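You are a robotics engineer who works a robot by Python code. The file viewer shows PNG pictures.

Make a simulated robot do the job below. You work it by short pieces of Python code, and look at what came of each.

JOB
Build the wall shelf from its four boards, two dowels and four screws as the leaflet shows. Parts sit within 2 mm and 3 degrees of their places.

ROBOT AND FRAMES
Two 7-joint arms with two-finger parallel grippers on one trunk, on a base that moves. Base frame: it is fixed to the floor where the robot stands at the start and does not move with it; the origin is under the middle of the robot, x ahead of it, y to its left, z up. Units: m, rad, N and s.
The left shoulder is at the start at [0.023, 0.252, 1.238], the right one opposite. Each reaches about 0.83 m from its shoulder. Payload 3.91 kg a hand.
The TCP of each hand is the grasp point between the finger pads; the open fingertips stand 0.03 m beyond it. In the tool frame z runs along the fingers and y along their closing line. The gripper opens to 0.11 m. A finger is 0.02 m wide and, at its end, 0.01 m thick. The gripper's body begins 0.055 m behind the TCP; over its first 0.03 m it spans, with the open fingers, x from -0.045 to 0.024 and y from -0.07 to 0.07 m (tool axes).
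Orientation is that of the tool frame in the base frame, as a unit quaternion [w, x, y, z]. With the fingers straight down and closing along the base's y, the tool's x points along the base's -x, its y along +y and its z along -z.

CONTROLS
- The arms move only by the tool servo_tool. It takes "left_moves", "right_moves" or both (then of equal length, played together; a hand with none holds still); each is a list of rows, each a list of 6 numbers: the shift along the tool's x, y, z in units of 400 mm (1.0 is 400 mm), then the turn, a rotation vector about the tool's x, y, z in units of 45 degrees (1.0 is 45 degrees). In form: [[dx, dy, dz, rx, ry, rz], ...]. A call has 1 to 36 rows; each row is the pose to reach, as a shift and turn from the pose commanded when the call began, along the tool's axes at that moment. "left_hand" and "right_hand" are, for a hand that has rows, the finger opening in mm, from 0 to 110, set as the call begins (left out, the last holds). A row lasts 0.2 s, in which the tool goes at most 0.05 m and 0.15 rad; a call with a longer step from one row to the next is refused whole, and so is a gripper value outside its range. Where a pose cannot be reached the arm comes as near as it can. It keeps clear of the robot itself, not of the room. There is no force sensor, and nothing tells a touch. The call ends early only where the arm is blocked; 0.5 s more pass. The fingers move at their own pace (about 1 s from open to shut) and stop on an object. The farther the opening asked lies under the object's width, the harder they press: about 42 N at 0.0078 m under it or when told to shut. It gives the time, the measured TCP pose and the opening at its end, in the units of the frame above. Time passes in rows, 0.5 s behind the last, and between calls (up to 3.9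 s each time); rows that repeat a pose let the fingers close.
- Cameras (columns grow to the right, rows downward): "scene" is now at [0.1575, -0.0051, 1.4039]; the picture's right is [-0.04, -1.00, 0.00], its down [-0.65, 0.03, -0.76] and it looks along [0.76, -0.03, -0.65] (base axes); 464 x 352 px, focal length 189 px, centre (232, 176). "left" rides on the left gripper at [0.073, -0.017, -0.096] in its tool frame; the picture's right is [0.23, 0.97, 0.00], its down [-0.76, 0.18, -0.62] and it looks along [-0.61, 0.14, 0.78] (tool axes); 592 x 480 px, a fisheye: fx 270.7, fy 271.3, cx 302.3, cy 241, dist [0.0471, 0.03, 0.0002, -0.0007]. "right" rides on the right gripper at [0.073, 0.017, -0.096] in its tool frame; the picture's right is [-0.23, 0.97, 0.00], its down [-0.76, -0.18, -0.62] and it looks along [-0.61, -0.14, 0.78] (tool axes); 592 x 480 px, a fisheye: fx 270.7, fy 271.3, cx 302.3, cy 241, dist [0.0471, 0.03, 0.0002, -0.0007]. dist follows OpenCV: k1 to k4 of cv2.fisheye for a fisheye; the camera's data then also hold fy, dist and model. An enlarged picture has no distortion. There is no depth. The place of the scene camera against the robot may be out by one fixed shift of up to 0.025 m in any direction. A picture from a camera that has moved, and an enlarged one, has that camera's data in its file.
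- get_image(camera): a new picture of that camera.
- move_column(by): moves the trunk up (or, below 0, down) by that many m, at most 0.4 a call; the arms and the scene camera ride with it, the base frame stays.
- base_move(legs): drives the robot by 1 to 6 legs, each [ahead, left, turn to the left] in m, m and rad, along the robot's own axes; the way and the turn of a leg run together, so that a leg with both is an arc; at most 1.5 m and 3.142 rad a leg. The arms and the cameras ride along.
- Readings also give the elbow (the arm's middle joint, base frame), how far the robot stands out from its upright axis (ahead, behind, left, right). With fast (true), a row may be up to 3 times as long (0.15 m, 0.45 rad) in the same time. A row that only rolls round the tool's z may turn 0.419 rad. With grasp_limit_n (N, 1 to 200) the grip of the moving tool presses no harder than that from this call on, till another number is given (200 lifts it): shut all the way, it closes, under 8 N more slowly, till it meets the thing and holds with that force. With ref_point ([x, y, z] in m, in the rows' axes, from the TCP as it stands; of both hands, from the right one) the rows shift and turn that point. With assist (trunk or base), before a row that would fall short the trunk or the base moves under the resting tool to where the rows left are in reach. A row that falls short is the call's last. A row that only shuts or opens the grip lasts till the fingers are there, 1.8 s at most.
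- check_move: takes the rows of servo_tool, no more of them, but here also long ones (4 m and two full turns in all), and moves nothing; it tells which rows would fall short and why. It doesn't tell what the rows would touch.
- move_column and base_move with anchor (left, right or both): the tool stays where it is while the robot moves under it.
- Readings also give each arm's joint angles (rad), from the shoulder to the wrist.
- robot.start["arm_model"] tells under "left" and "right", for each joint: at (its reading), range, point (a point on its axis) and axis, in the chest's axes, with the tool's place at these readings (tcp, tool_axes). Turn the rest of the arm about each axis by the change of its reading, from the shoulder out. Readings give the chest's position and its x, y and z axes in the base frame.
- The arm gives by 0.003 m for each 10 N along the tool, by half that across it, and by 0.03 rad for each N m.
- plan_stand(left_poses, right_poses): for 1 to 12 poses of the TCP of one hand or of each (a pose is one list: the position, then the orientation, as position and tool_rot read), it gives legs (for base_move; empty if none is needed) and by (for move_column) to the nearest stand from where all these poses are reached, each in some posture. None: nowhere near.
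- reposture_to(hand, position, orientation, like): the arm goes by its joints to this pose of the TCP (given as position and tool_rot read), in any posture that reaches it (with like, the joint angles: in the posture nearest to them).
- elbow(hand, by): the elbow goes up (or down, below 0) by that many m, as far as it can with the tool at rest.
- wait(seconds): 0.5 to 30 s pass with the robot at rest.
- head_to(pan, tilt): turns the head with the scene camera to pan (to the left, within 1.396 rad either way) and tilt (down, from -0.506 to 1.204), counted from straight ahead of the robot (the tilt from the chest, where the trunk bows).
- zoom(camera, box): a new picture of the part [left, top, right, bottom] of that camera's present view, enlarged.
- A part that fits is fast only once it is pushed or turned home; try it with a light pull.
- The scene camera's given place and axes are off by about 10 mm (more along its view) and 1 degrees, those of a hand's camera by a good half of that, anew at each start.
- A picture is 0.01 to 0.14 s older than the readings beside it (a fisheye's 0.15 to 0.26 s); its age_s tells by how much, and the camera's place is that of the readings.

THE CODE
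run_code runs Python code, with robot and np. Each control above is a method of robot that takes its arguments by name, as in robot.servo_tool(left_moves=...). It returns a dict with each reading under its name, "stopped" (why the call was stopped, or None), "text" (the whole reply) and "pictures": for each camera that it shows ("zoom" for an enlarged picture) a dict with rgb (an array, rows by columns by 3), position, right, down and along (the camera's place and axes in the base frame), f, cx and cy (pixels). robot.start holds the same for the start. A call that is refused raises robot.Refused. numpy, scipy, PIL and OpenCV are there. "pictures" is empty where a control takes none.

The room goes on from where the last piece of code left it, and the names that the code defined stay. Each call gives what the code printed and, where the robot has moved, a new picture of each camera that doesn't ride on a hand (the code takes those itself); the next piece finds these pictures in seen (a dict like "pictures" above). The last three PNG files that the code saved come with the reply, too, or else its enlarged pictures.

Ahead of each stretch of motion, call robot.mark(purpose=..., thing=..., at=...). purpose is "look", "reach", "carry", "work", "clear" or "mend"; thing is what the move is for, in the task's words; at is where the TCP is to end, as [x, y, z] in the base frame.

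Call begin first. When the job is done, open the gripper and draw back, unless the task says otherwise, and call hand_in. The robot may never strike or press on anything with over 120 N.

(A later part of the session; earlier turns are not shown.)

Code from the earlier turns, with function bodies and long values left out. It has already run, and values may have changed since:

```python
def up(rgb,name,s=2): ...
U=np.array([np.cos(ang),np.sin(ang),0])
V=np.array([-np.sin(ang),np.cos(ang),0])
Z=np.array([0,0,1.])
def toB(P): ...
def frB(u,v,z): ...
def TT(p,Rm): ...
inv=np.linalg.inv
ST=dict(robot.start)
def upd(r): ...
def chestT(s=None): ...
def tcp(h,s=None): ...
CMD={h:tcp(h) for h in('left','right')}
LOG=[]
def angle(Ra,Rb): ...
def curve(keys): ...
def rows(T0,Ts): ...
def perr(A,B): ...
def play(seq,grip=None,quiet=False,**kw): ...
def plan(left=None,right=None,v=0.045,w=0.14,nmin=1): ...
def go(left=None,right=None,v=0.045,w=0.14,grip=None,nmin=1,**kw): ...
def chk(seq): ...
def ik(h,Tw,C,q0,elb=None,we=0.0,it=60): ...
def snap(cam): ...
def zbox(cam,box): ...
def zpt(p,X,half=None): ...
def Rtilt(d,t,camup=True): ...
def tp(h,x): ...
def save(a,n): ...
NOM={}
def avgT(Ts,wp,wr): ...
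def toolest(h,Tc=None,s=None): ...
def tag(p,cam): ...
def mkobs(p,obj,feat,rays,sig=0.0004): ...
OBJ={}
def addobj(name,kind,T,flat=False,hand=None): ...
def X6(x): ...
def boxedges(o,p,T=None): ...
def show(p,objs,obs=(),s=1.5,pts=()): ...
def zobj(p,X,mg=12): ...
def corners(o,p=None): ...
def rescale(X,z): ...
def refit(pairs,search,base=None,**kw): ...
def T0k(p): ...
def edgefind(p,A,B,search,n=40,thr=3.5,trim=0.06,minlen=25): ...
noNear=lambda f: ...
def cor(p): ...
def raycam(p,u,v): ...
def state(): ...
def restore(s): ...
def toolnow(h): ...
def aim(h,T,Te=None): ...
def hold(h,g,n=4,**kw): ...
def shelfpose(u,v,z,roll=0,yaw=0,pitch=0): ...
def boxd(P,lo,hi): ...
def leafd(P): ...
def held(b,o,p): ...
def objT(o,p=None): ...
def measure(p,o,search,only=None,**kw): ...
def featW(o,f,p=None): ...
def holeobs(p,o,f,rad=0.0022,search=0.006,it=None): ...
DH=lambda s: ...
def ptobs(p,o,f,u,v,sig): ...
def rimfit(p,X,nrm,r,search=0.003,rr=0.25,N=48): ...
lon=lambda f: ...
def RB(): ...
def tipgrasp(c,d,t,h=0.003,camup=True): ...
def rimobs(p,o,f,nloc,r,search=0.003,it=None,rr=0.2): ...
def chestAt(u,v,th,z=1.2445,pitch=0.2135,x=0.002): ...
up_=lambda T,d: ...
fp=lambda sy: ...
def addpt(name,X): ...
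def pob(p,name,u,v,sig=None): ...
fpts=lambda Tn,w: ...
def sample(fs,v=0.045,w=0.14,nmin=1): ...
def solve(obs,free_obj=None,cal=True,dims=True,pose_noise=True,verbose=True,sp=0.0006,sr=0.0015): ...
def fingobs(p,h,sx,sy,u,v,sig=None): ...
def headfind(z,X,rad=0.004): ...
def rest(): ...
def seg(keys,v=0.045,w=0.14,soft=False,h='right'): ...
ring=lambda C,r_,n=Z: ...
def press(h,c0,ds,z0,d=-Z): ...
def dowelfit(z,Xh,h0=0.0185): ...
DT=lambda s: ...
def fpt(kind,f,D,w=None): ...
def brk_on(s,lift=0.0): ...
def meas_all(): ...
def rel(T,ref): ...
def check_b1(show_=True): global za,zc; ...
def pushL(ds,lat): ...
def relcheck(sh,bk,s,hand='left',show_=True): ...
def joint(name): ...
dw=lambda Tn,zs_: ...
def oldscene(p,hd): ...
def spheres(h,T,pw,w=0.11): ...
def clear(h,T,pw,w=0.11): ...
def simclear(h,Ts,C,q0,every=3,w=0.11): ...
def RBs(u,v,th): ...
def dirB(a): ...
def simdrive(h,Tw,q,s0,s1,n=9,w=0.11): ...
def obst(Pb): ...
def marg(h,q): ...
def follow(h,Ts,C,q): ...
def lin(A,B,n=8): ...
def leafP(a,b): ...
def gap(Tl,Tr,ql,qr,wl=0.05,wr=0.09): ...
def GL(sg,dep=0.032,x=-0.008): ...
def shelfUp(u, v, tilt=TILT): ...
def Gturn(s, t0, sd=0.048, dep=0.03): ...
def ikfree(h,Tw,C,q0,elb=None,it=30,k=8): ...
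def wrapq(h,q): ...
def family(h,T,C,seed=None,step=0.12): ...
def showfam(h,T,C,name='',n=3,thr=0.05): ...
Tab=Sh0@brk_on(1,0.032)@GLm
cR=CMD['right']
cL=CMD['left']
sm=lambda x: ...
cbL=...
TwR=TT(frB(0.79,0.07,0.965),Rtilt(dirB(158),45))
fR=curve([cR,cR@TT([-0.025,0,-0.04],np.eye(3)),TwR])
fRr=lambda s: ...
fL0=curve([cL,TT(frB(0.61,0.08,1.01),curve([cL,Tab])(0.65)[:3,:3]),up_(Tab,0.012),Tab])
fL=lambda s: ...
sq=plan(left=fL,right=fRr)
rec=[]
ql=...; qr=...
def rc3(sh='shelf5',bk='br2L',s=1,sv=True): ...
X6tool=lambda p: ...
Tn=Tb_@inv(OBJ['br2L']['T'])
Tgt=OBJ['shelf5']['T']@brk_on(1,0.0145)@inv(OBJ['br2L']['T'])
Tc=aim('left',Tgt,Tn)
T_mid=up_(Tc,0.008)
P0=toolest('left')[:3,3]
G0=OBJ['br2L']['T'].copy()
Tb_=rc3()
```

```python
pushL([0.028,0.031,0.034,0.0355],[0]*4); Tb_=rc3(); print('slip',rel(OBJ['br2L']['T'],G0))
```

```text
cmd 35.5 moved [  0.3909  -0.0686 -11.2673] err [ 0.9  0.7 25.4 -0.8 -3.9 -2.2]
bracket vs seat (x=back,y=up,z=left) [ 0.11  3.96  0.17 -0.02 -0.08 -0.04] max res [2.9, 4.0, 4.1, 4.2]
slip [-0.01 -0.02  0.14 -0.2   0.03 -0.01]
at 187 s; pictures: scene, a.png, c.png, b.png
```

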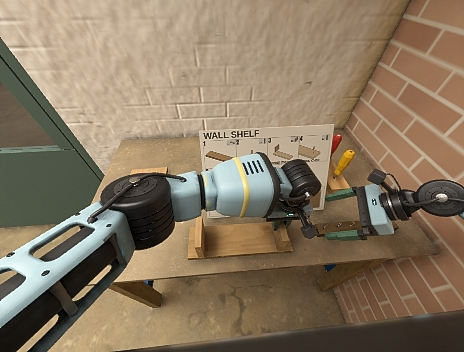

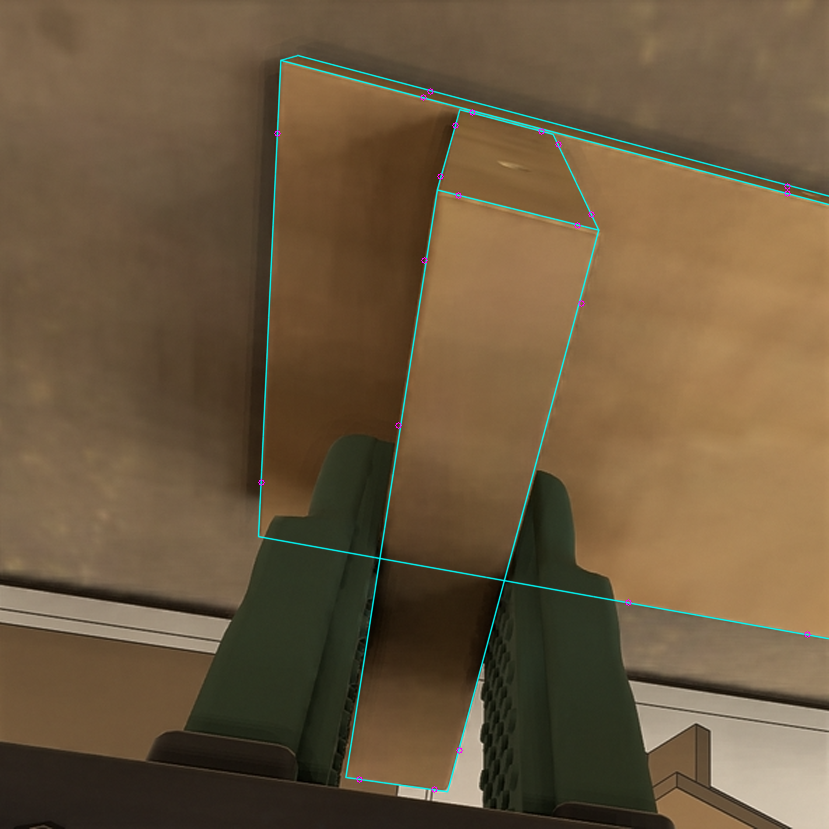

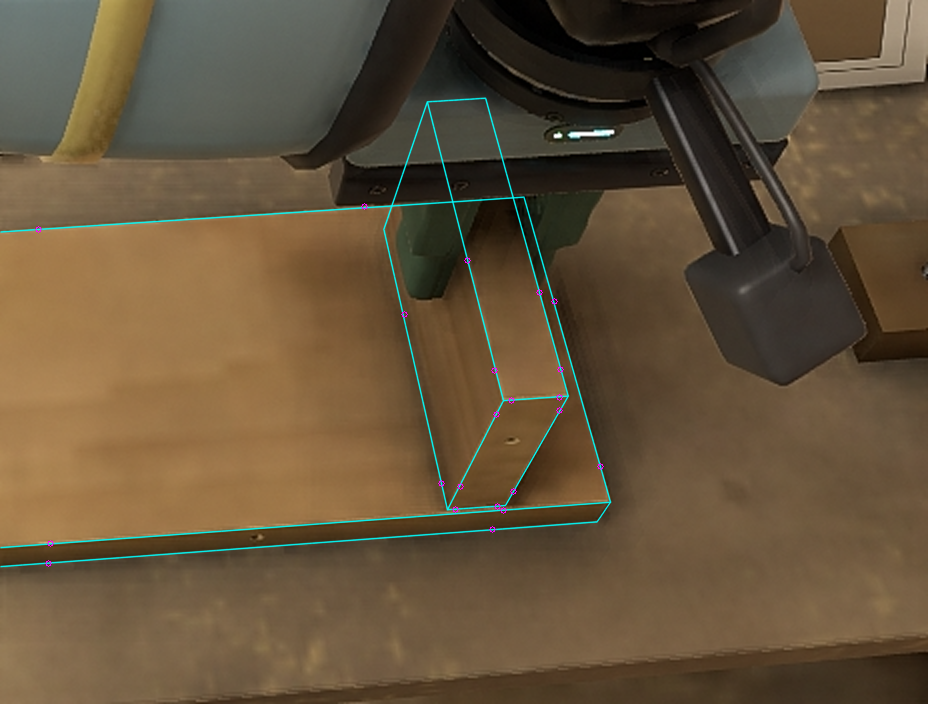

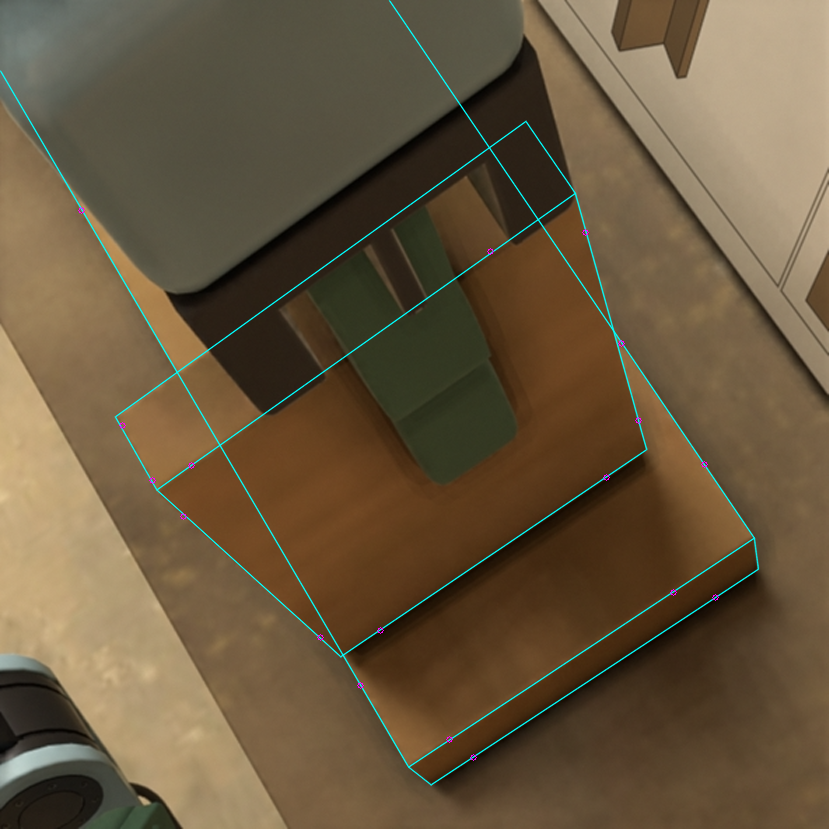

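```python
print(ST['text'])
for i,(r_,c_) in enumerate(LOG):
    s=''
    for h in('left','right'):
        P=np.array(r_[h+'_position']); e=(P-c_[h][:3,3])*1000
        s+=' | %s %s e %s w %.1f'%(h[0],toB(P).round(4),e.round(1),r_[h+'_width']*1000)
    if i>len(LOG)-48: print(i,r_['clock'],s,r_['chest position'][2])
```

```text
clock: 187.3
left_position: [0.8945, -0.3674, 0.8992]
left_tool_rot: [-0.001, -0.536, 0.844, -0.001]
left_width: 0.0173
left_joint angles: [1.426, -0.312, -1.637, 1.086, -1.888, 1.457, -1.737]
left_elbow: [0.5953, -0.3118, 1.1343]
right_position: [1.0069, -0.4409, 0.9616]
right_tool_rot: [-0.35, 0.369, 0.847, 0.153]
right_width: 0.1101
right_joint angles: [0.759, 1.497, -0.997, 2.117, -1.218, 0.621, -0.939]
right_elbow: [1.1358, -0.824, 1.2064]
trunk travel left (down, up): [-0.495, 0.02]
robot x, y, heading: [0.5838, -0.6426, 1.15]
stands out: [0.427, 0.28, 0.322, 0.649]
chest position: [0.58, -0.6411, 1.2455]
chest axes: [[0.3996, 0.8931, -0.2067], [-0.9129, 0.4082, -0.001], [0.0835, 0.1891, 0.9784]]
head pan, tilt: [-0.099, 0.85]
27 85.8  | l [0.2096 0.0759 0.9858] e [ 1.2 -1.4 -0.3] w 89.6 | r [0.4194 0.0893 0.8517] e [-0.3 -0.4 10. ] w 6.2 1.2456
28 87.7  | l [0.2088 0.0763 0.9884] e [ 0.7 -0.7  2.3] w 89.6 | r [0.4194 0.0895 0.8517] e [-0.2 -0.2  1.5] w 6.2 1.2439
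29 88.5  | l [0.209  0.0764 0.988 ] e [ 0.9 -0.7  1.9] w 89.6 | r [0.4215 0.089  0.85  ] e [ 1.5 -1.6 -0.2] w 16.2 1.2439
30 89.5  | l [0.2089 0.0779 0.9877] e [1.4 0.7 1.6] w 89.6 | r [0.4195 0.0889 0.868 ] e [-0.3 -0.8 -0.7] w 16.2 1.2439
31 90.6  | l [0.2089 0.0779 0.9876] e [1.4 0.7 1.5] w 89.6 | r [0.4194 0.0893 0.8718] e [-0.3 -0.4  0.1] w 16.2 1.2439
32 91.9  | l [0.2089 0.0779 0.9876] e [1.4 0.7 1.5] w 89.6 | r [0.4199 0.0889 0.8724] e [ 0.  -1.   0.7] w 0.1 1.2439
33 92.9  | l [0.21   0.0754 0.9866] e [ 1.4 -2.   0.5] w 89.6 | r [0.4218 0.0888 0.8671] e [ 1.7 -1.9  7.4] w 0.1 1.2455
34 94.2  | l [0.2096 0.0747 0.9876] e [ 0.7 -2.5  1.5] w 89.6 | r [0.4212 0.0893 0.8648] e [ 1.4 -1.2 13.1] w 0.1 1.246
35 95.2  | l [0.21   0.0751 0.9887] e [ 1.3 -2.3  2.6] w 89.6 | r [0.4211 0.0892 0.8647] e [ 1.3 -1.2 18. ] w 0.1 1.245
36 97.4  | l [0.2095 0.0762 0.9881] e [ 1.3 -1.1  2. ] w 89.6 | r [0.4199 0.0886 0.871 ] e [-0.1 -1.3 -0.7] w 0.1 1.2454
37 98.7  | l [0.2088 0.0774 0.9873] e [1.2 0.3 1.2] w 89.6 | r [0.4196 0.0885 0.8832] e [-0.4 -1.2 -0.5] w 26.1 1.2454
38 103.6  | l [0.4059 0.0779 0.9035] e [ 2.2 -1.6 -0.2] w 89.6 | r [1.0451 0.0959 0.8808] e [-0.5 -0.4 -0.4] w 26.1 1.2453
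39 105.0  | l [0.4021 0.0796 0.8947] e [ 0.6 -0.4  0.8] w 89.6 | r [1.0449 0.096  0.8808] e [-0.6 -0.2 -0.4] w 26.1 1.2453
40 107.0  | l [0.4032 0.0795 0.8881] e [ 0.8 -0.5  5.2] w 89.6 | r [1.045  0.0964 0.8809] e [-0.4  0.1 -0.3] w 26.1 1.2454
41 109.0  | l [0.4028 0.08   0.8783] e [ 0.4  0.3 13.4] w 89.6 | r [1.0442 0.0961 0.8821] e [-1.2  0.2  0.9] w 26.1 1.2457
42 110.5  | l [0.403  0.0803 0.8717] e [ 0.7  0.5 16.8] w 89.4 | r [1.0441 0.0965 0.8826] e [-1.1  0.6  1.4] w 26.1 1.2456
43 111.7  | l [0.4031 0.0798 0.8687] e [ 0.6 -0.  17.8] w 89.4 | r [1.0451 0.0956 0.8808] e [-0.6 -0.6 -0.4] w 26.1 1.2456
44 113.8  | l [0.4048 0.0807 0.8758] e [2.5 0.1 2.4] w 89.5 | r [1.0444 0.0975 0.8823] e [-0.4  1.4  1.1] w 26.1 1.2438
45 115.3  | l [0.403  0.0789 0.8704] e [ 1.  -1.3  1.5] w 89.5 | r [1.0453 0.0964 0.881 ] e [-0.1  0.  -0.2] w 26.1 1.2439
46 116.3  | l [0.4027 0.0786 0.87  ] e [ 0.6 -1.5  1.1] w 106.3 | r [1.0452 0.0966 0.881 ] e [-0.1  0.2 -0.2] w 26.1 1.2439
47 118.2  | l [0.2717 0.0596 0.971 ] e [ 1.3 -1.1  1. ] w 106.3 | r [1.0453 0.0963 0.8809] e [-0.1 -0.1 -0.3] w 26.1 1.2439
48 119.8  | l [0.2717 0.0597 0.9709] e [ 1.4 -1.   0.9] w 106.3 | r [1.0446 0.0966 0.8596] e [ 0.6 -0.2 -0.4] w 26.1 1.2439
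49 120.6  | l [0.2717 0.0597 0.9709] e [ 1.4 -1.   0.9] w 106.3 | r [1.0426 0.0972 0.8599] e [-1.   1.2 -0.1] w 6.1 1.2439
50 124.4  | l [0.2717 0.0597 0.9709] e [ 1.4 -1.   0.9] w 106.3 | r [0.6592 0.0873 0.8794] e [ 0.8 -1.5 -0.2] w 6.1 1.2435
51 126.8  | l [0.2716 0.0593 0.9708] e [ 1.1 -1.3  0.8] w 106.3 | r [0.6576 0.0895 0.8619] e [ 0.  -0.5  3.5] w 6.1 1.2437
52 128.5  | l [0.2716 0.0583 0.971 ] e [ 0.7 -2.2  1. ] w 106.3 | r [0.6579 0.0896 0.8549] e [ 0.3 -0.5  9.5] w 6.1 1.2439
53 129.7  | l [0.2707 0.0602 0.9717] e [ 0.7 -0.2  1.7] w 106.3 | r [0.658  0.0897 0.8549] e [ 0.4 -0.5  0.7] w 6.1 1.2436
54 130.3  | l [0.2712 0.0604 0.9722] e [ 1.2 -0.2  2.2] w 106.3 | r [0.6597 0.0898 0.8549] e [ 2.1 -1.1  0.7] w 16.2 1.2438
55 131.2  | l [0.2711 0.0602 0.9717] e [ 1.1 -0.3  1.7] w 106.3 | r [0.6594 0.0896 0.8711] e [ 1.7 -1.2  0.7] w 16.2 1.2438
56 131.8  | l [0.2711 0.0602 0.9717] e [ 1.1 -0.3  1.7] w 106.3 | r [0.6593 0.0896 0.8715] e [ 1.6 -1.1  1.1] w 0.0 1.2438
57 133.4  | l [0.2715 0.0563 0.9703] e [-0.2 -4.   0.3] w 106.3 | r [0.6572 0.089  0.8655] e [-0.6 -0.8 18.1] w 0.0 1.2446
58 135.7  | l [0.271  0.0601 0.9718] e [ 0.9 -0.4  1.8] w 106.3 | r [0.6574 0.0882 0.8735] e [-0.7 -1.6  0.1] w 0.0 1.2444
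59 136.9  | l [0.2711 0.06   0.9714] e [ 0.9 -0.5  1.4] w 106.3 | r [0.6577 0.0886 0.901 ] e [-0.3 -1.3  0.6] w 107.7 1.2444
60 139.8  | l [0.2717 0.0606 0.9716] e [ 1.8 -0.2  1.6] w 106.3 | r [0.7886 0.1264 1.1439] e [-1.4 -0.5 -1.1] w 107.7 1.246
61 151.5  | l [ 0.3951 -0.4114  0.9708] e [-0.1  0.   0. ] w 106.3 | r [0.8387 0.4803 1.1125] e [-1.1  0.9  2.5] w 107.7 1.2452
62 154.1  | l [ 0.3951 -0.4114  0.9709] e [-0.1  0.   0.1] w 106.3 | r [0.859  0.4935 0.8911] e [-0.8  0.9  2.7] w 107.7 1.245
63 155.6  | l [ 0.3953 -0.4113  0.9709] e [0.1 0.  0.1] w 106.3 | r [0.8607 0.4938 0.8333] e [-0.4  0.1  2.9] w 107.7 1.2449
64 156.1  | l [ 0.3951 -0.4112  0.9709] e [0.  0.1 0.1] w 106.3 | r [0.8607 0.4938 0.8333] e [-0.3  0.1  2.9] w 89.7 1.2449
65 162.5  | l [ 0.395  -0.4113  0.9708] e [-0.1  0.1  0. ] w 106.3 | r [0.4098 0.1084 1.147 ] e [-1.   1.6  2. ] w 89.6 1.2455
66 173.4  | l [0.5087 0.0988 1.093 ] e [-0.  -0.2 -1.5] w 41.6 | r [0.5866 0.0733 1.0371] e [1.  0.2 0. ] w 89.6 1.2464
67 175.1  | l [0.544 0.084 1.048] e [-1.1  1.6  0.1] w 41.6 | r [0.5868 0.0734 1.0373] e [1.2 0.2 0.2] w 89.6 1.2464
68 175.9  | l [0.5445 0.0836 1.0481] e [-0.8  1.1  0.2] w 17.3 | r [0.5863 0.0735 1.0367] e [ 0.8  0.5 -0.4] w 89.6 1.2464
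69 176.7  | l [0.545  0.0837 1.0475] e [-0.3  0.9 -0.4] w 17.3 | r [0.5869 0.0742 1.0375] e [1.7 0.9 0.4] w 110.1 1.2464
70 182.5  | l [0.6578 0.0892 0.9273] e [1.  2.3 0.6] w 17.3 | r [0.792  0.0684 0.9638] e [ 1.1 -2.3 -1.2] w 110.1 1.2462
71 183.9  | l [0.6585 0.0869 0.9097] e [1.2 0.4 0.6] w 17.3 | r [0.7918 0.0682 0.9639] e [ 0.9 -2.4 -1.1] w 110.1 1.2463
72 185.9  | l [0.6584 0.0871 0.8992] e [ 1.2  0.6 15.1] w 17.3 | r [0.7909 0.0678 0.9626] e [-0.1 -2.4 -2.4] w 110.1 1.2456
73 186.8  | l [0.6584 0.087  0.8992] e [ 1.2  0.5 25.6] w 17.3 | r [0.7913 0.0678 0.9615] e [ 0.2 -2.6 -3.5] w 110.1 1.2455
at 187 s; pictures: none, as the robot has not moved
```

```python
for i in(70,71,72,73): r_=LOG[i][0]; print(r_['left_joint angles'],r_['left_elbow'],r_['chest position'],r_['chest axes'][0],r_['robot x, y, heading'],r_['trunk travel left (down, up)'])
for i in(39,40,41,42,43,44): r_=LOG[i][0]; print(r_['left_joint angles'],r_['left_elbow'],r_['chest position'],r_['chest axes'][0])
chk({'left':[up_(CMD['left'],-d) for d in(0.001,0.005,0.01,0.02,0.04)]})
Rp=snap('right'); z=zpt(Rp,featW('shelf5',DH(1))+U*0.009,45); up(z['rgb'],'a.png',1.8)
S=snap('scene'); z=zpt(S,featW('shelf5',DH(1))-V*0.055,25); up(z['rgb'],'b.png',2)
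z=zpt(S,featW('shelf5',DH(-1))-V*0.055,25); up(z['rgb'],'c.png',2)
```

```text
[1.468, -0.297, -1.599, 1.141, -1.868, 1.506, -1.702] [0.5923, -0.3011, 1.1456] [0.5809, -0.639, 1.2462] [0.3993, 0.8929, -0.2082] [0.5838, -0.6426, 1.15] [-0.495, 0.02]
[1.443, -0.302, -1.621, 1.117, -1.881, 1.48, -1.719] [0.5928, -0.3049, 1.1367] [0.5807, -0.6392, 1.2463] [0.3993, 0.893, -0.2077] [0.5838, -0.6426, 1.15] [-0.495, 0.02]
[1.424, -0.312, -1.637, 1.084, -1.888, 1.457, -1.737] [0.5953, -0.3118, 1.1343] [0.5799, -0.6411, 1.2456] [0.3996, 0.8932, -0.2062] [0.5838, -0.6426, 1.15] [-0.495, 0.02]
[1.424, -0.312, -1.637, 1.084, -1.888, 1.457, -1.737] [0.5953, -0.3118, 1.1343] [0.5799, -0.6412, 1.2455] [0.3996, 0.8931, -0.2065] [0.5838, -0.6426, 1.15] [-0.495, 0.02]
[0.586, 0.499, -0.656, 1.974, -2.068, 1.456, 2.424] [0.2839, -0.3329, 0.9689] [0.5786, -0.6354, 1.2453] [0.4124, 0.8858, -0.2127]
[0.578, 0.497, -0.661, 1.96, -2.079, 1.44, 2.41] [0.2836, -0.3344, 0.9672] [0.5783, -0.6357, 1.2454] [0.4124, 0.886, -0.2121]
[0.562, 0.496, -0.66, 1.93, -2.07, 1.407, 2.375] [0.2813, -0.3405, 0.9655] [0.5771, -0.6371, 1.2457] [0.4126, 0.8863, -0.2105]
[0.553, 0.494, -0.66, 1.916, -2.068, 1.389, 2.354] [0.2805, -0.3428, 0.9648] [0.577, -0.6372, 1.2456] [0.4126, 0.8862, -0.2108]
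[0.552, 0.494, -0.66, 1.909, -2.066, 1.384, 2.347] [0.2813, -0.3401, 0.9659] [0.5769, -0.6373, 1.2456] [0.4126, 0.8862, -0.2106]
[0.569, 0.489, -0.672, 1.932, -2.093, 1.421, 2.389] [0.2849, -0.3376, 0.9666] [0.5783, -0.636, 1.2438] [0.4124, 0.8858, -0.2129]
left hand would fall short: row 2, 3, 4, 5 (row 2: the arm would meet the robot's body; short by 0.005 m and 0.0 rad; the last pose is in reach with the trunk moved by -0.05 m; with assist the robot looks for a place from which the rows are in reach)
at 187 s; pictures: scene, a.png, b.png, c.png
```

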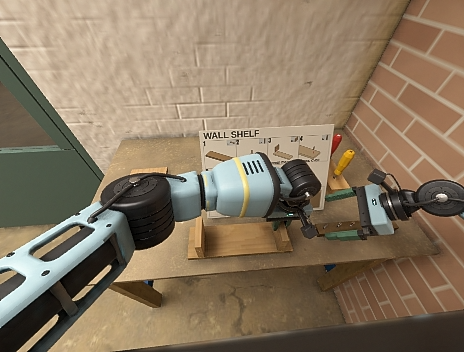

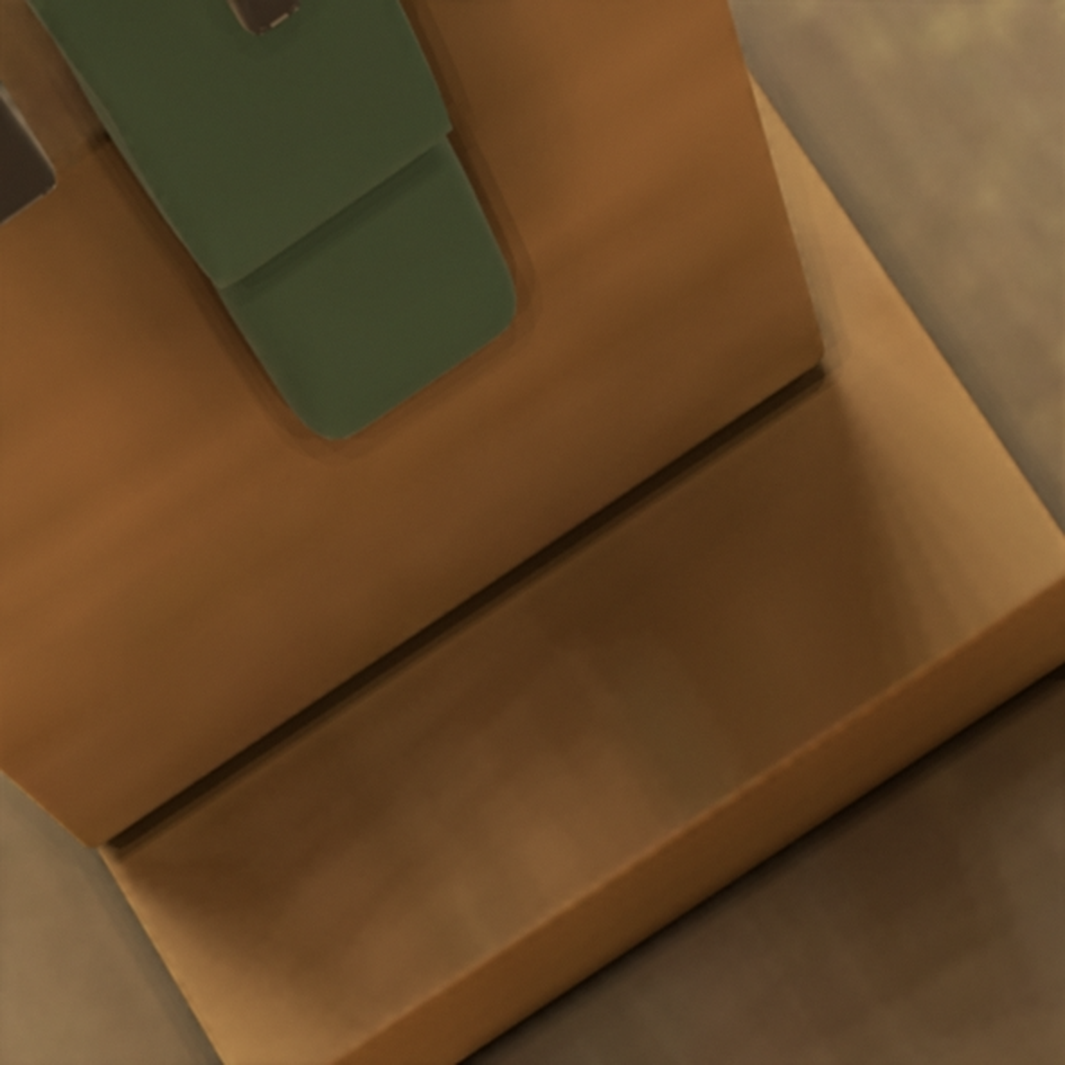

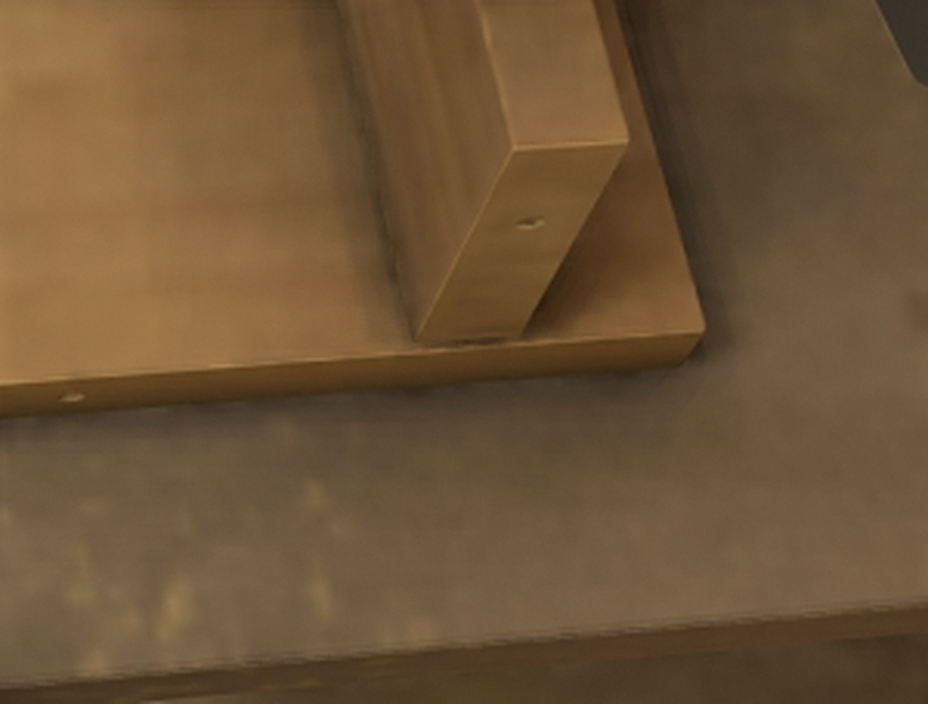

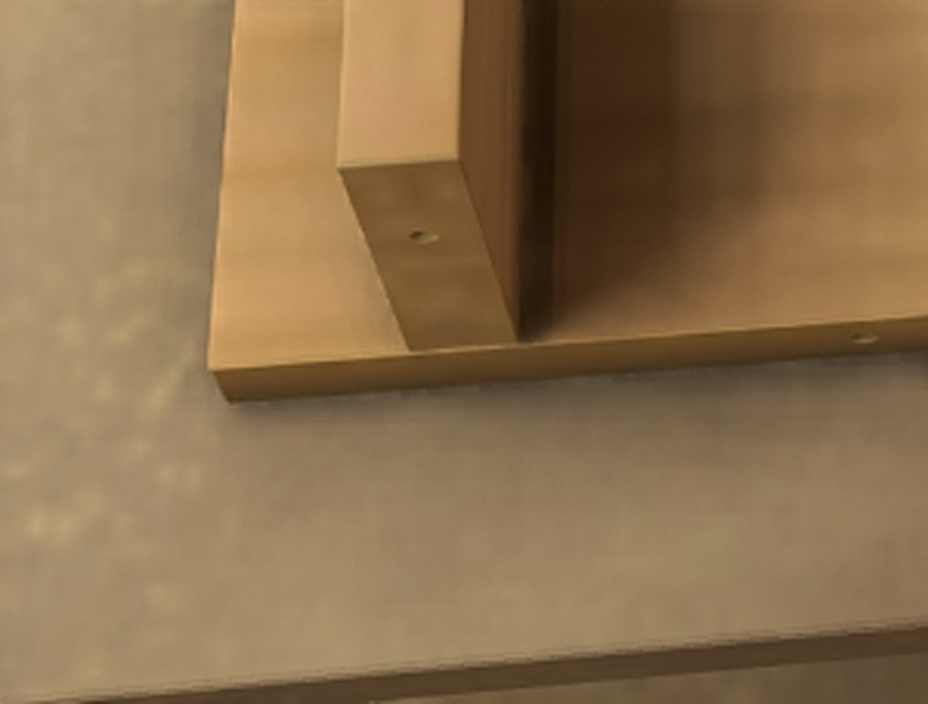

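```python
robot.mark(purpose='work',thing='second bracket (press home)',at=[float(x) for x in P0-Z*0.0157])
r=upd(robot.elbow(hand='left',by=0.05)); print(r['stopped']); rest()
print(ST['left_joint angles'],toB(ST['left_elbow']),toB(tcp('left')[:3,3]),ST['chest position'],ST['chest axes'][0])
chk({'left':[up_(CMD['left'],-d) for d in(0.001,0.005,0.01,0.02,0.04)]})
Tb_=rc3(sv=False)
```

```text
None
[1.426, -0.312, -1.637, 1.086, -1.888, 1.457, -1.737] [0.3638 0.011  1.1343] [0.6585 0.0871 0.8991] [0.58, -0.6411, 1.2455] [0.3996, 0.8931, -0.2067]
left hand would fall short: row 2, 3, 4, 5 (row 2: the arm would meet the robot's body; short by 0.005 m and 0.0 rad; the last pose is in reach with the trunk moved by -0.05 m; with assist the robot looks for a place from which the rows are in reach)
bracket vs seat (x=back,y=up,z=left) [ 0.07  3.76  0.12 -0.12 -0.09 -0.02] max res [2.2, 2.4, 4.2, 4.3]
at 188 s; pictures: scene, 1150_zoom.png, 1151_zoom.png, 1153_zoom.png
```

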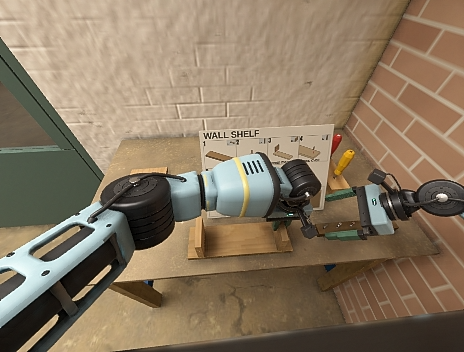

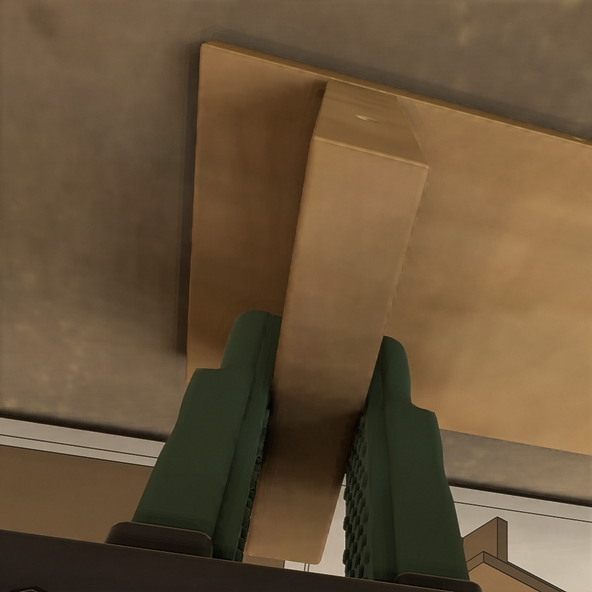

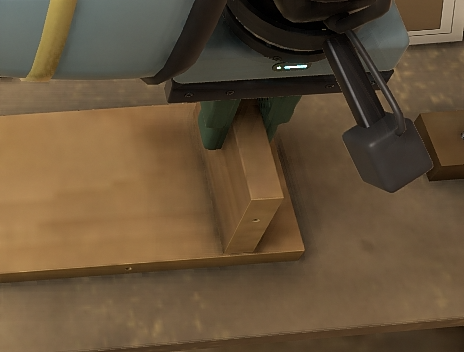

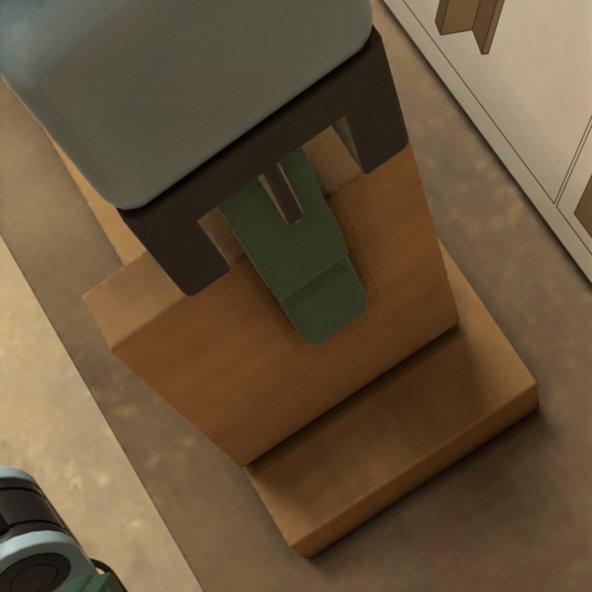

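```python
for du,dv in((0.0,0),(-0.01,0),(-0.02,0),(-0.03,0),(0,0.02),(-0.02,0.01)):
    print(du,dv,end=' '); L_=U*du+V*dv
    chk({'left':[up_(CMD['left'],Z*0.014),up_(CMD['left'],Z*0.014+L_)]+[up_(CMD['left'],L_-Z*d) for d in(0,0.005,0.01,0.015,0.02)]})
```

```text
0.0 0 left hand would fall short: row 4, 5, 6, 7 (row 4: the arm would meet the robot's body; short by 0.008 m and 0.0 rad; the last pose is in reach with the trunk moved by -0.05 m; with assist the robot looks for a place from which the rows are in reach)
-0.01 0 every row is in reach
-0.02 0 every row is in reach
-0.03 0 every row is in reach
0 0.02 left hand would fall short: row 2, 3, 4, 5, 6, 7 (row 2: the arm would meet the robot's body; short by 0.011 m and 0.0 rad; the last pose is in reach with the trunk moved by -0.05 m; with assist the robot looks for a place from which the rows are in reach)
-0.02 0.01 every row is in reach
at 188 s; pictures: scene
```

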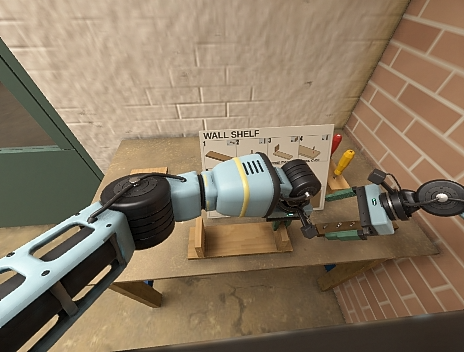

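```python
_play0=play
def play(seq,grip=None,quiet=False,**kw):
    n=len(next(iter(seq.values()))); i=0; r=None
    while i<n:
        j=min(n,i+36)
        while any(sum(angle(a[:3,:3],b[:3,:3]) for a,b in zip([CMD[h]]+seq[h][i:j-1],seq[h][i:j]))>3.1 and max(angle(CMD[h][:3,:3],b[:3,:3]) for b in seq[h][i:j])>3.0 for h in seq): j-=1
        a={h+'_moves':rows(CMD[h],seq[h][i:j]) for h in seq}
        if grip and i==0:
            for h,g in grip.items(): a[h+'_hand']=g
        r=upd(robot.servo_tool(**a,**kw))
        extra=[l for l in r['text'].split('\n') if l.split(':')[0] not in KEYS0]
        if extra: print('TEXT:',extra)
        if r['stopped'] or any('short' in l for l in extra):
            print('STOPPED',r['stopped']); r['stopped']=r['stopped'] or 'short'
            for h in seq: CMD[h]=tcp(h)
            return r
        for h in seq: CMD[h]=seq[h][j-1].copy()
        i=j
    LOG.append(({k:v for k,v in r.items() if k not in('pictures','text')},{h:CMD[h].copy() for h in CMD}))
    if not quiet:
        for h in seq: print(h,'B',toB(tcp(h)[:3,3]),'err',perr(tcp(h),CMD[h]).round(1),'w',ST[h+'_width'],'elb',toB(ST[h+'_elbow']).round(3),'q',ST[h+'_joint angles'])
    return r
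KEYS0={l.split(':')[0] for l in ST['text'].split('\n')}; print(KEYS0); print([k for k in LOG[73][0] if k not in KEYS0],[(k,LOG[i][0][k]) for i in(72,73) for k in LOG[i][0] if k not in KEYS0])
robot.mark(purpose='mend',thing='second bracket (make room for the arm)',at=[float(x) for x in tcp('left')[:3,3]-U*0.015])
cc_=CMD['left'].copy(); r=play({'left':[up_(cc_,d) for d in(0.005,0.010,0.013)]}); rest()
print(toB(toolest('left')[:3,3]),ST['chest position'],ST['chest axes'][0])
```

```text
{'right_width', 'left_tool_rot', 'chest axes', 'trunk travel left (down, up)', 'left_joint angles', 'right_joint angles', 'robot x, y, heading', 'chest position', 'right_tool_rot', 'left_elbow', 'stands out', 'left_width', 'right_position', 'head pan, tilt', 'left_position', 'right_elbow', 'clock'}
['stopped', 'left hand out of reach, approached as far as the arm can', "left joints allow a turn about the tool's z of"] [('stopped', None), ("left joints allow a turn about the tool's z of", [0.524, -0.175]), ('stopped', None), ('left hand out of reach, approached as far as the arm can', "row 2 (row 2: the arm would meet the robot's body; short by 0.005 m and 0.0 rad)"), ("left joints allow a turn about the tool's z of", [0.349, 0.0])]
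TEXT: ["left joints allow a turn about the tool's z of: [1.222, -1.396]"]
left B [0.6567 0.088  0.8998] err [ 0.1  2.1 13.2 -0.2 -4.9 -1. ] w 0.0173 elb [0.36  0.014 1.134] q [1.429, -0.302, -1.637, 1.101, -1.887, 1.457, -1.726]
[0.6571 0.0878 0.899 ] [0.5815, -0.6406, 1.2465] [0.3993, 0.8929, -0.2083]
at 190 s; pictures: scene
```

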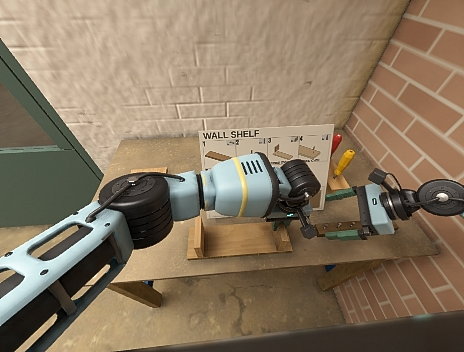

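```python
KEYS0|={"left joints allow a turn about the tool's z of","right joints allow a turn about the tool's z of"}
CMD['left']=up_(toolest('left'),-0.001); cc_=CMD['left'].copy()
r=play({'left':[up_(cc_,-U*d+Z*0.0005) for d in(0.003,0.008,0.013,0.015)]}); rest()
OBJ['shelf5']['T']=up_(OBJ['shelf5']['T'],-U*0.016); Tb_=rc3(); print(toB(OBJ['shelf5']['T'][:3,3]),'slip',rel(OBJ['br2L']['T'],G0))
chk({'left':[up_(CMD['left'],-d) for d in(0.01,0.015,0.02,0.025,0.03)]})
```

```text
left B [0.6415 0.0881 0.899 ] err [-0.5  0.5  0.5 -1.9 -1.  -2.4] w 0.0173 elb [0.344 0.021 1.131] q [1.433, -0.25, -1.641, 1.175, -1.887, 1.459, -1.709]
bracket vs seat (x=back,y=up,z=left) [ 0.1   4.    0.26  0.08 -0.11 -0.01] max res [2.7, 2.9, 3.2, 5.5]
[0.5233 0.0847 0.8084] slip [-0.02 -0.06  0.15 -0.14  0.    0.03]
every row is in reach
at 192 s; pictures: scene, a.png, c.png, b.png
```

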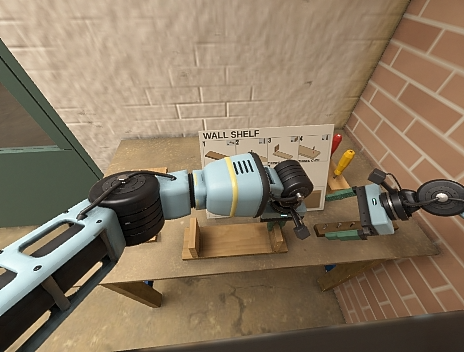

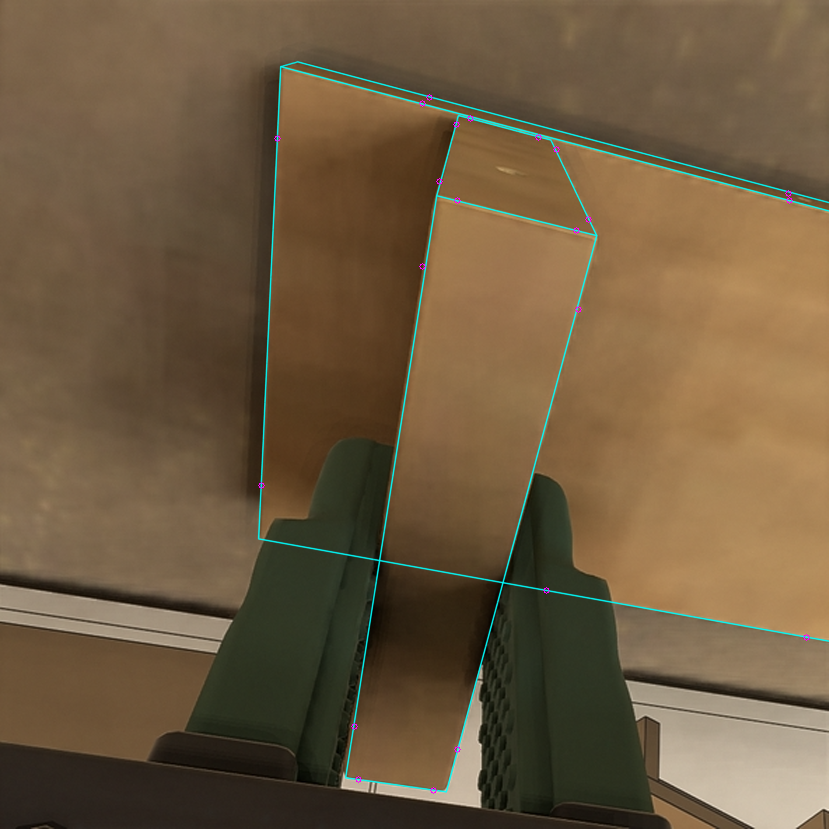

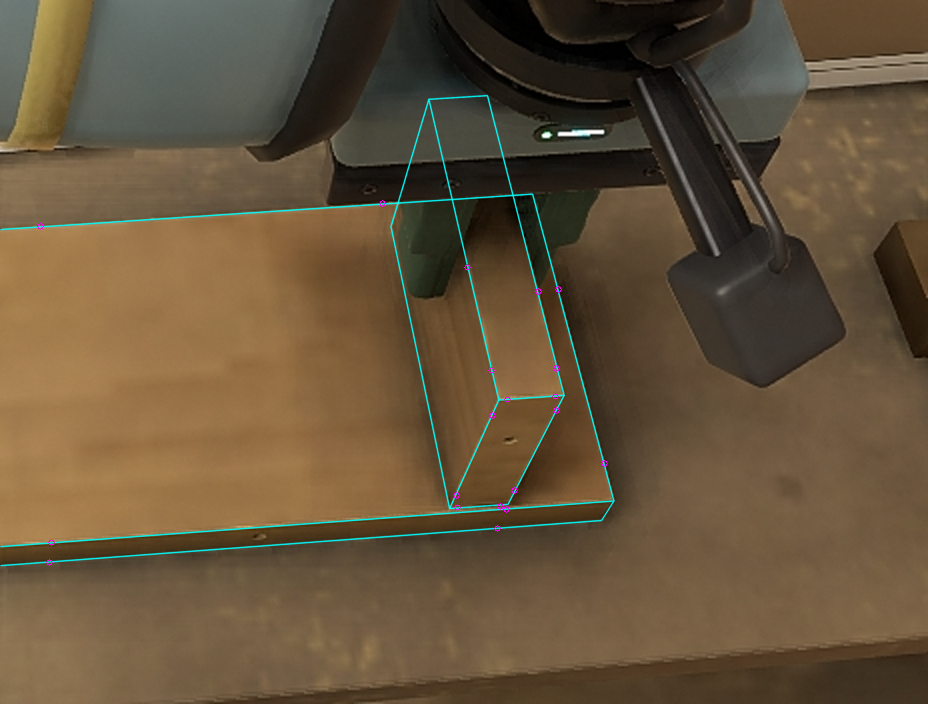

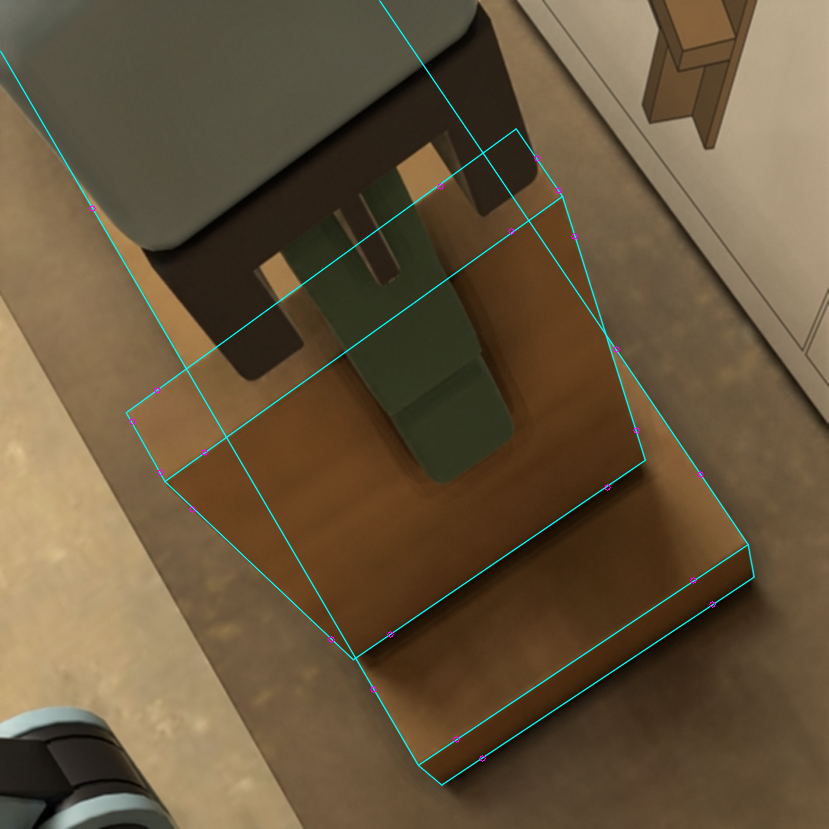

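```python
c0=CMD['left'].copy(); P0=toolest('left')[:3,3]
robot.mark(purpose='work',thing='second bracket (press home)',at=[float(x) for x in P0-Z*0.004])
pushL([0.005,0.011,0.016,0.020,0.0225],[0]*5); Tb_=rc3(); print('slip',rel(OBJ['br2L']['T'],G0),ST['chest position'])
```

```text
cmd 22.5 moved [ 0.8617 -0.8855 -6.6785] err [ 0.7 -1.  16.3  6.4 -2.5 -0.9]
bracket vs seat (x=back,y=up,z=left) [ 0.07  0.58  0.1  -0.22  0.08 -0.06] max res [2.3, 3.4, 5.4, 6.3]
slip [ 0.23  2.81  0.15 -0.34  0.08  0.44] [0.5782, -0.6421, 1.2469]
at 193 s; pictures: scene, a.png, c.png, b.png
```

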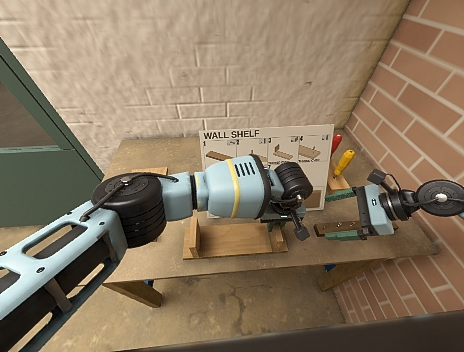

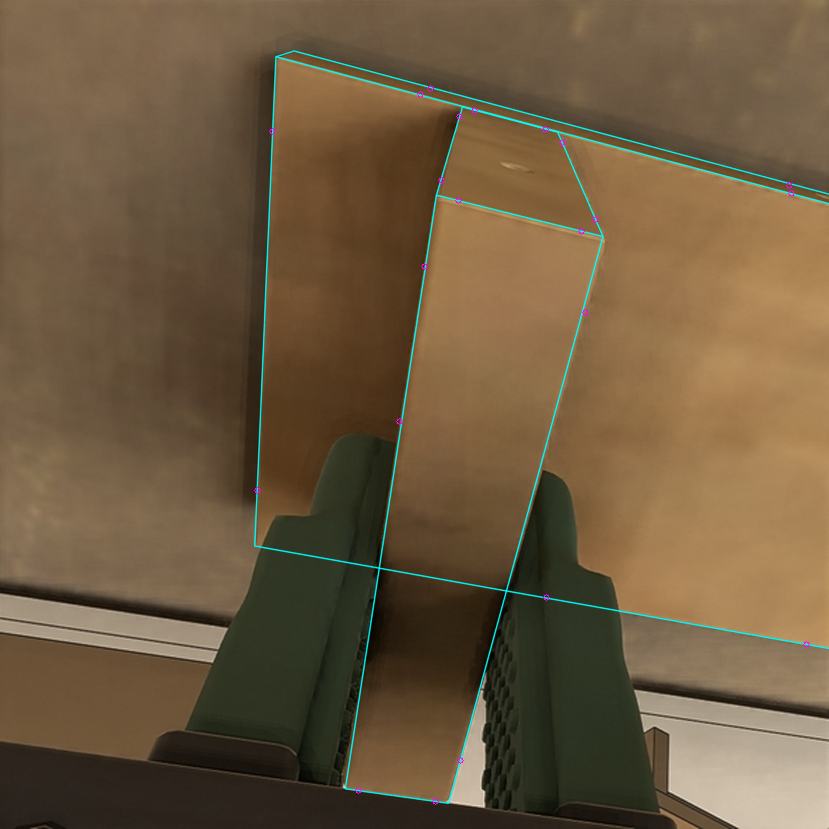

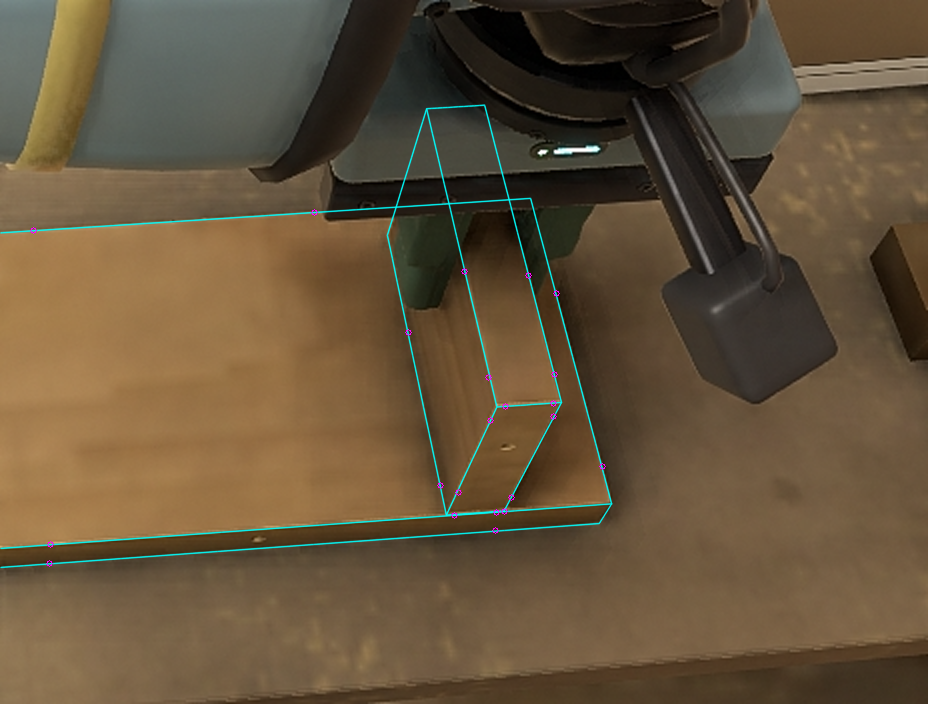

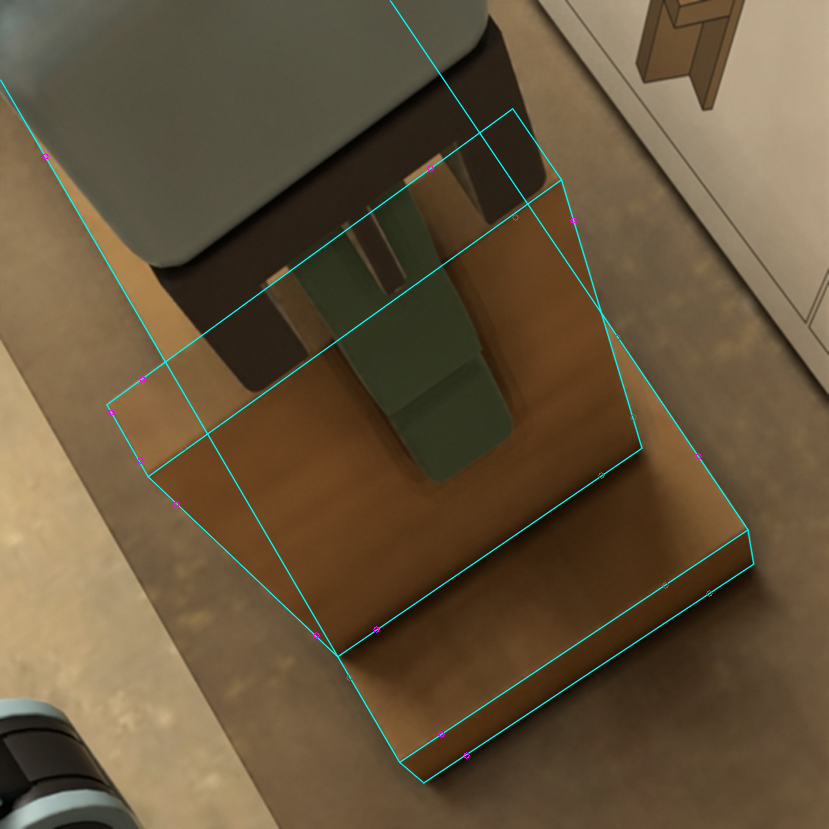

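```python
Rp=snap('right'); z=zpt(Rp,featW('shelf5',DH(1))+U*0.009,45); up(z['rgb'],'a.png',1.8)
S=snap('scene'); z=zpt(S,featW('shelf5',DH(1))-V*0.055,25); up(z['rgb'],'b.png',2)
z=zpt(Rp,featW('shelf5',DH(1))+U*0.009-V*0.05,20); up(z['rgb'],'c.png',1.5)
addobj('brA','brk',OBJ['shelf5']['T']@brk_on(-1))
zc=zobj(S,np.vstack([corners('brA'),corners('shelf5')[:4]]),6)
for sr_ in(0.002,0.001): new=measure(zc,'brA',sr_)+measure(zc,'shelf5',sr_); s_=state(); solve(new,cal=False,dims=False,verbose=False)
print('brA',rel(OBJ['brA']['T'],OBJ['shelf5']['T']@brk_on(-1)))
```

```text
brA [ 0.32  0.89 -0.17  0.01  0.08  0.27]
at 193 s; pictures: a.png, b.png, c.png
```

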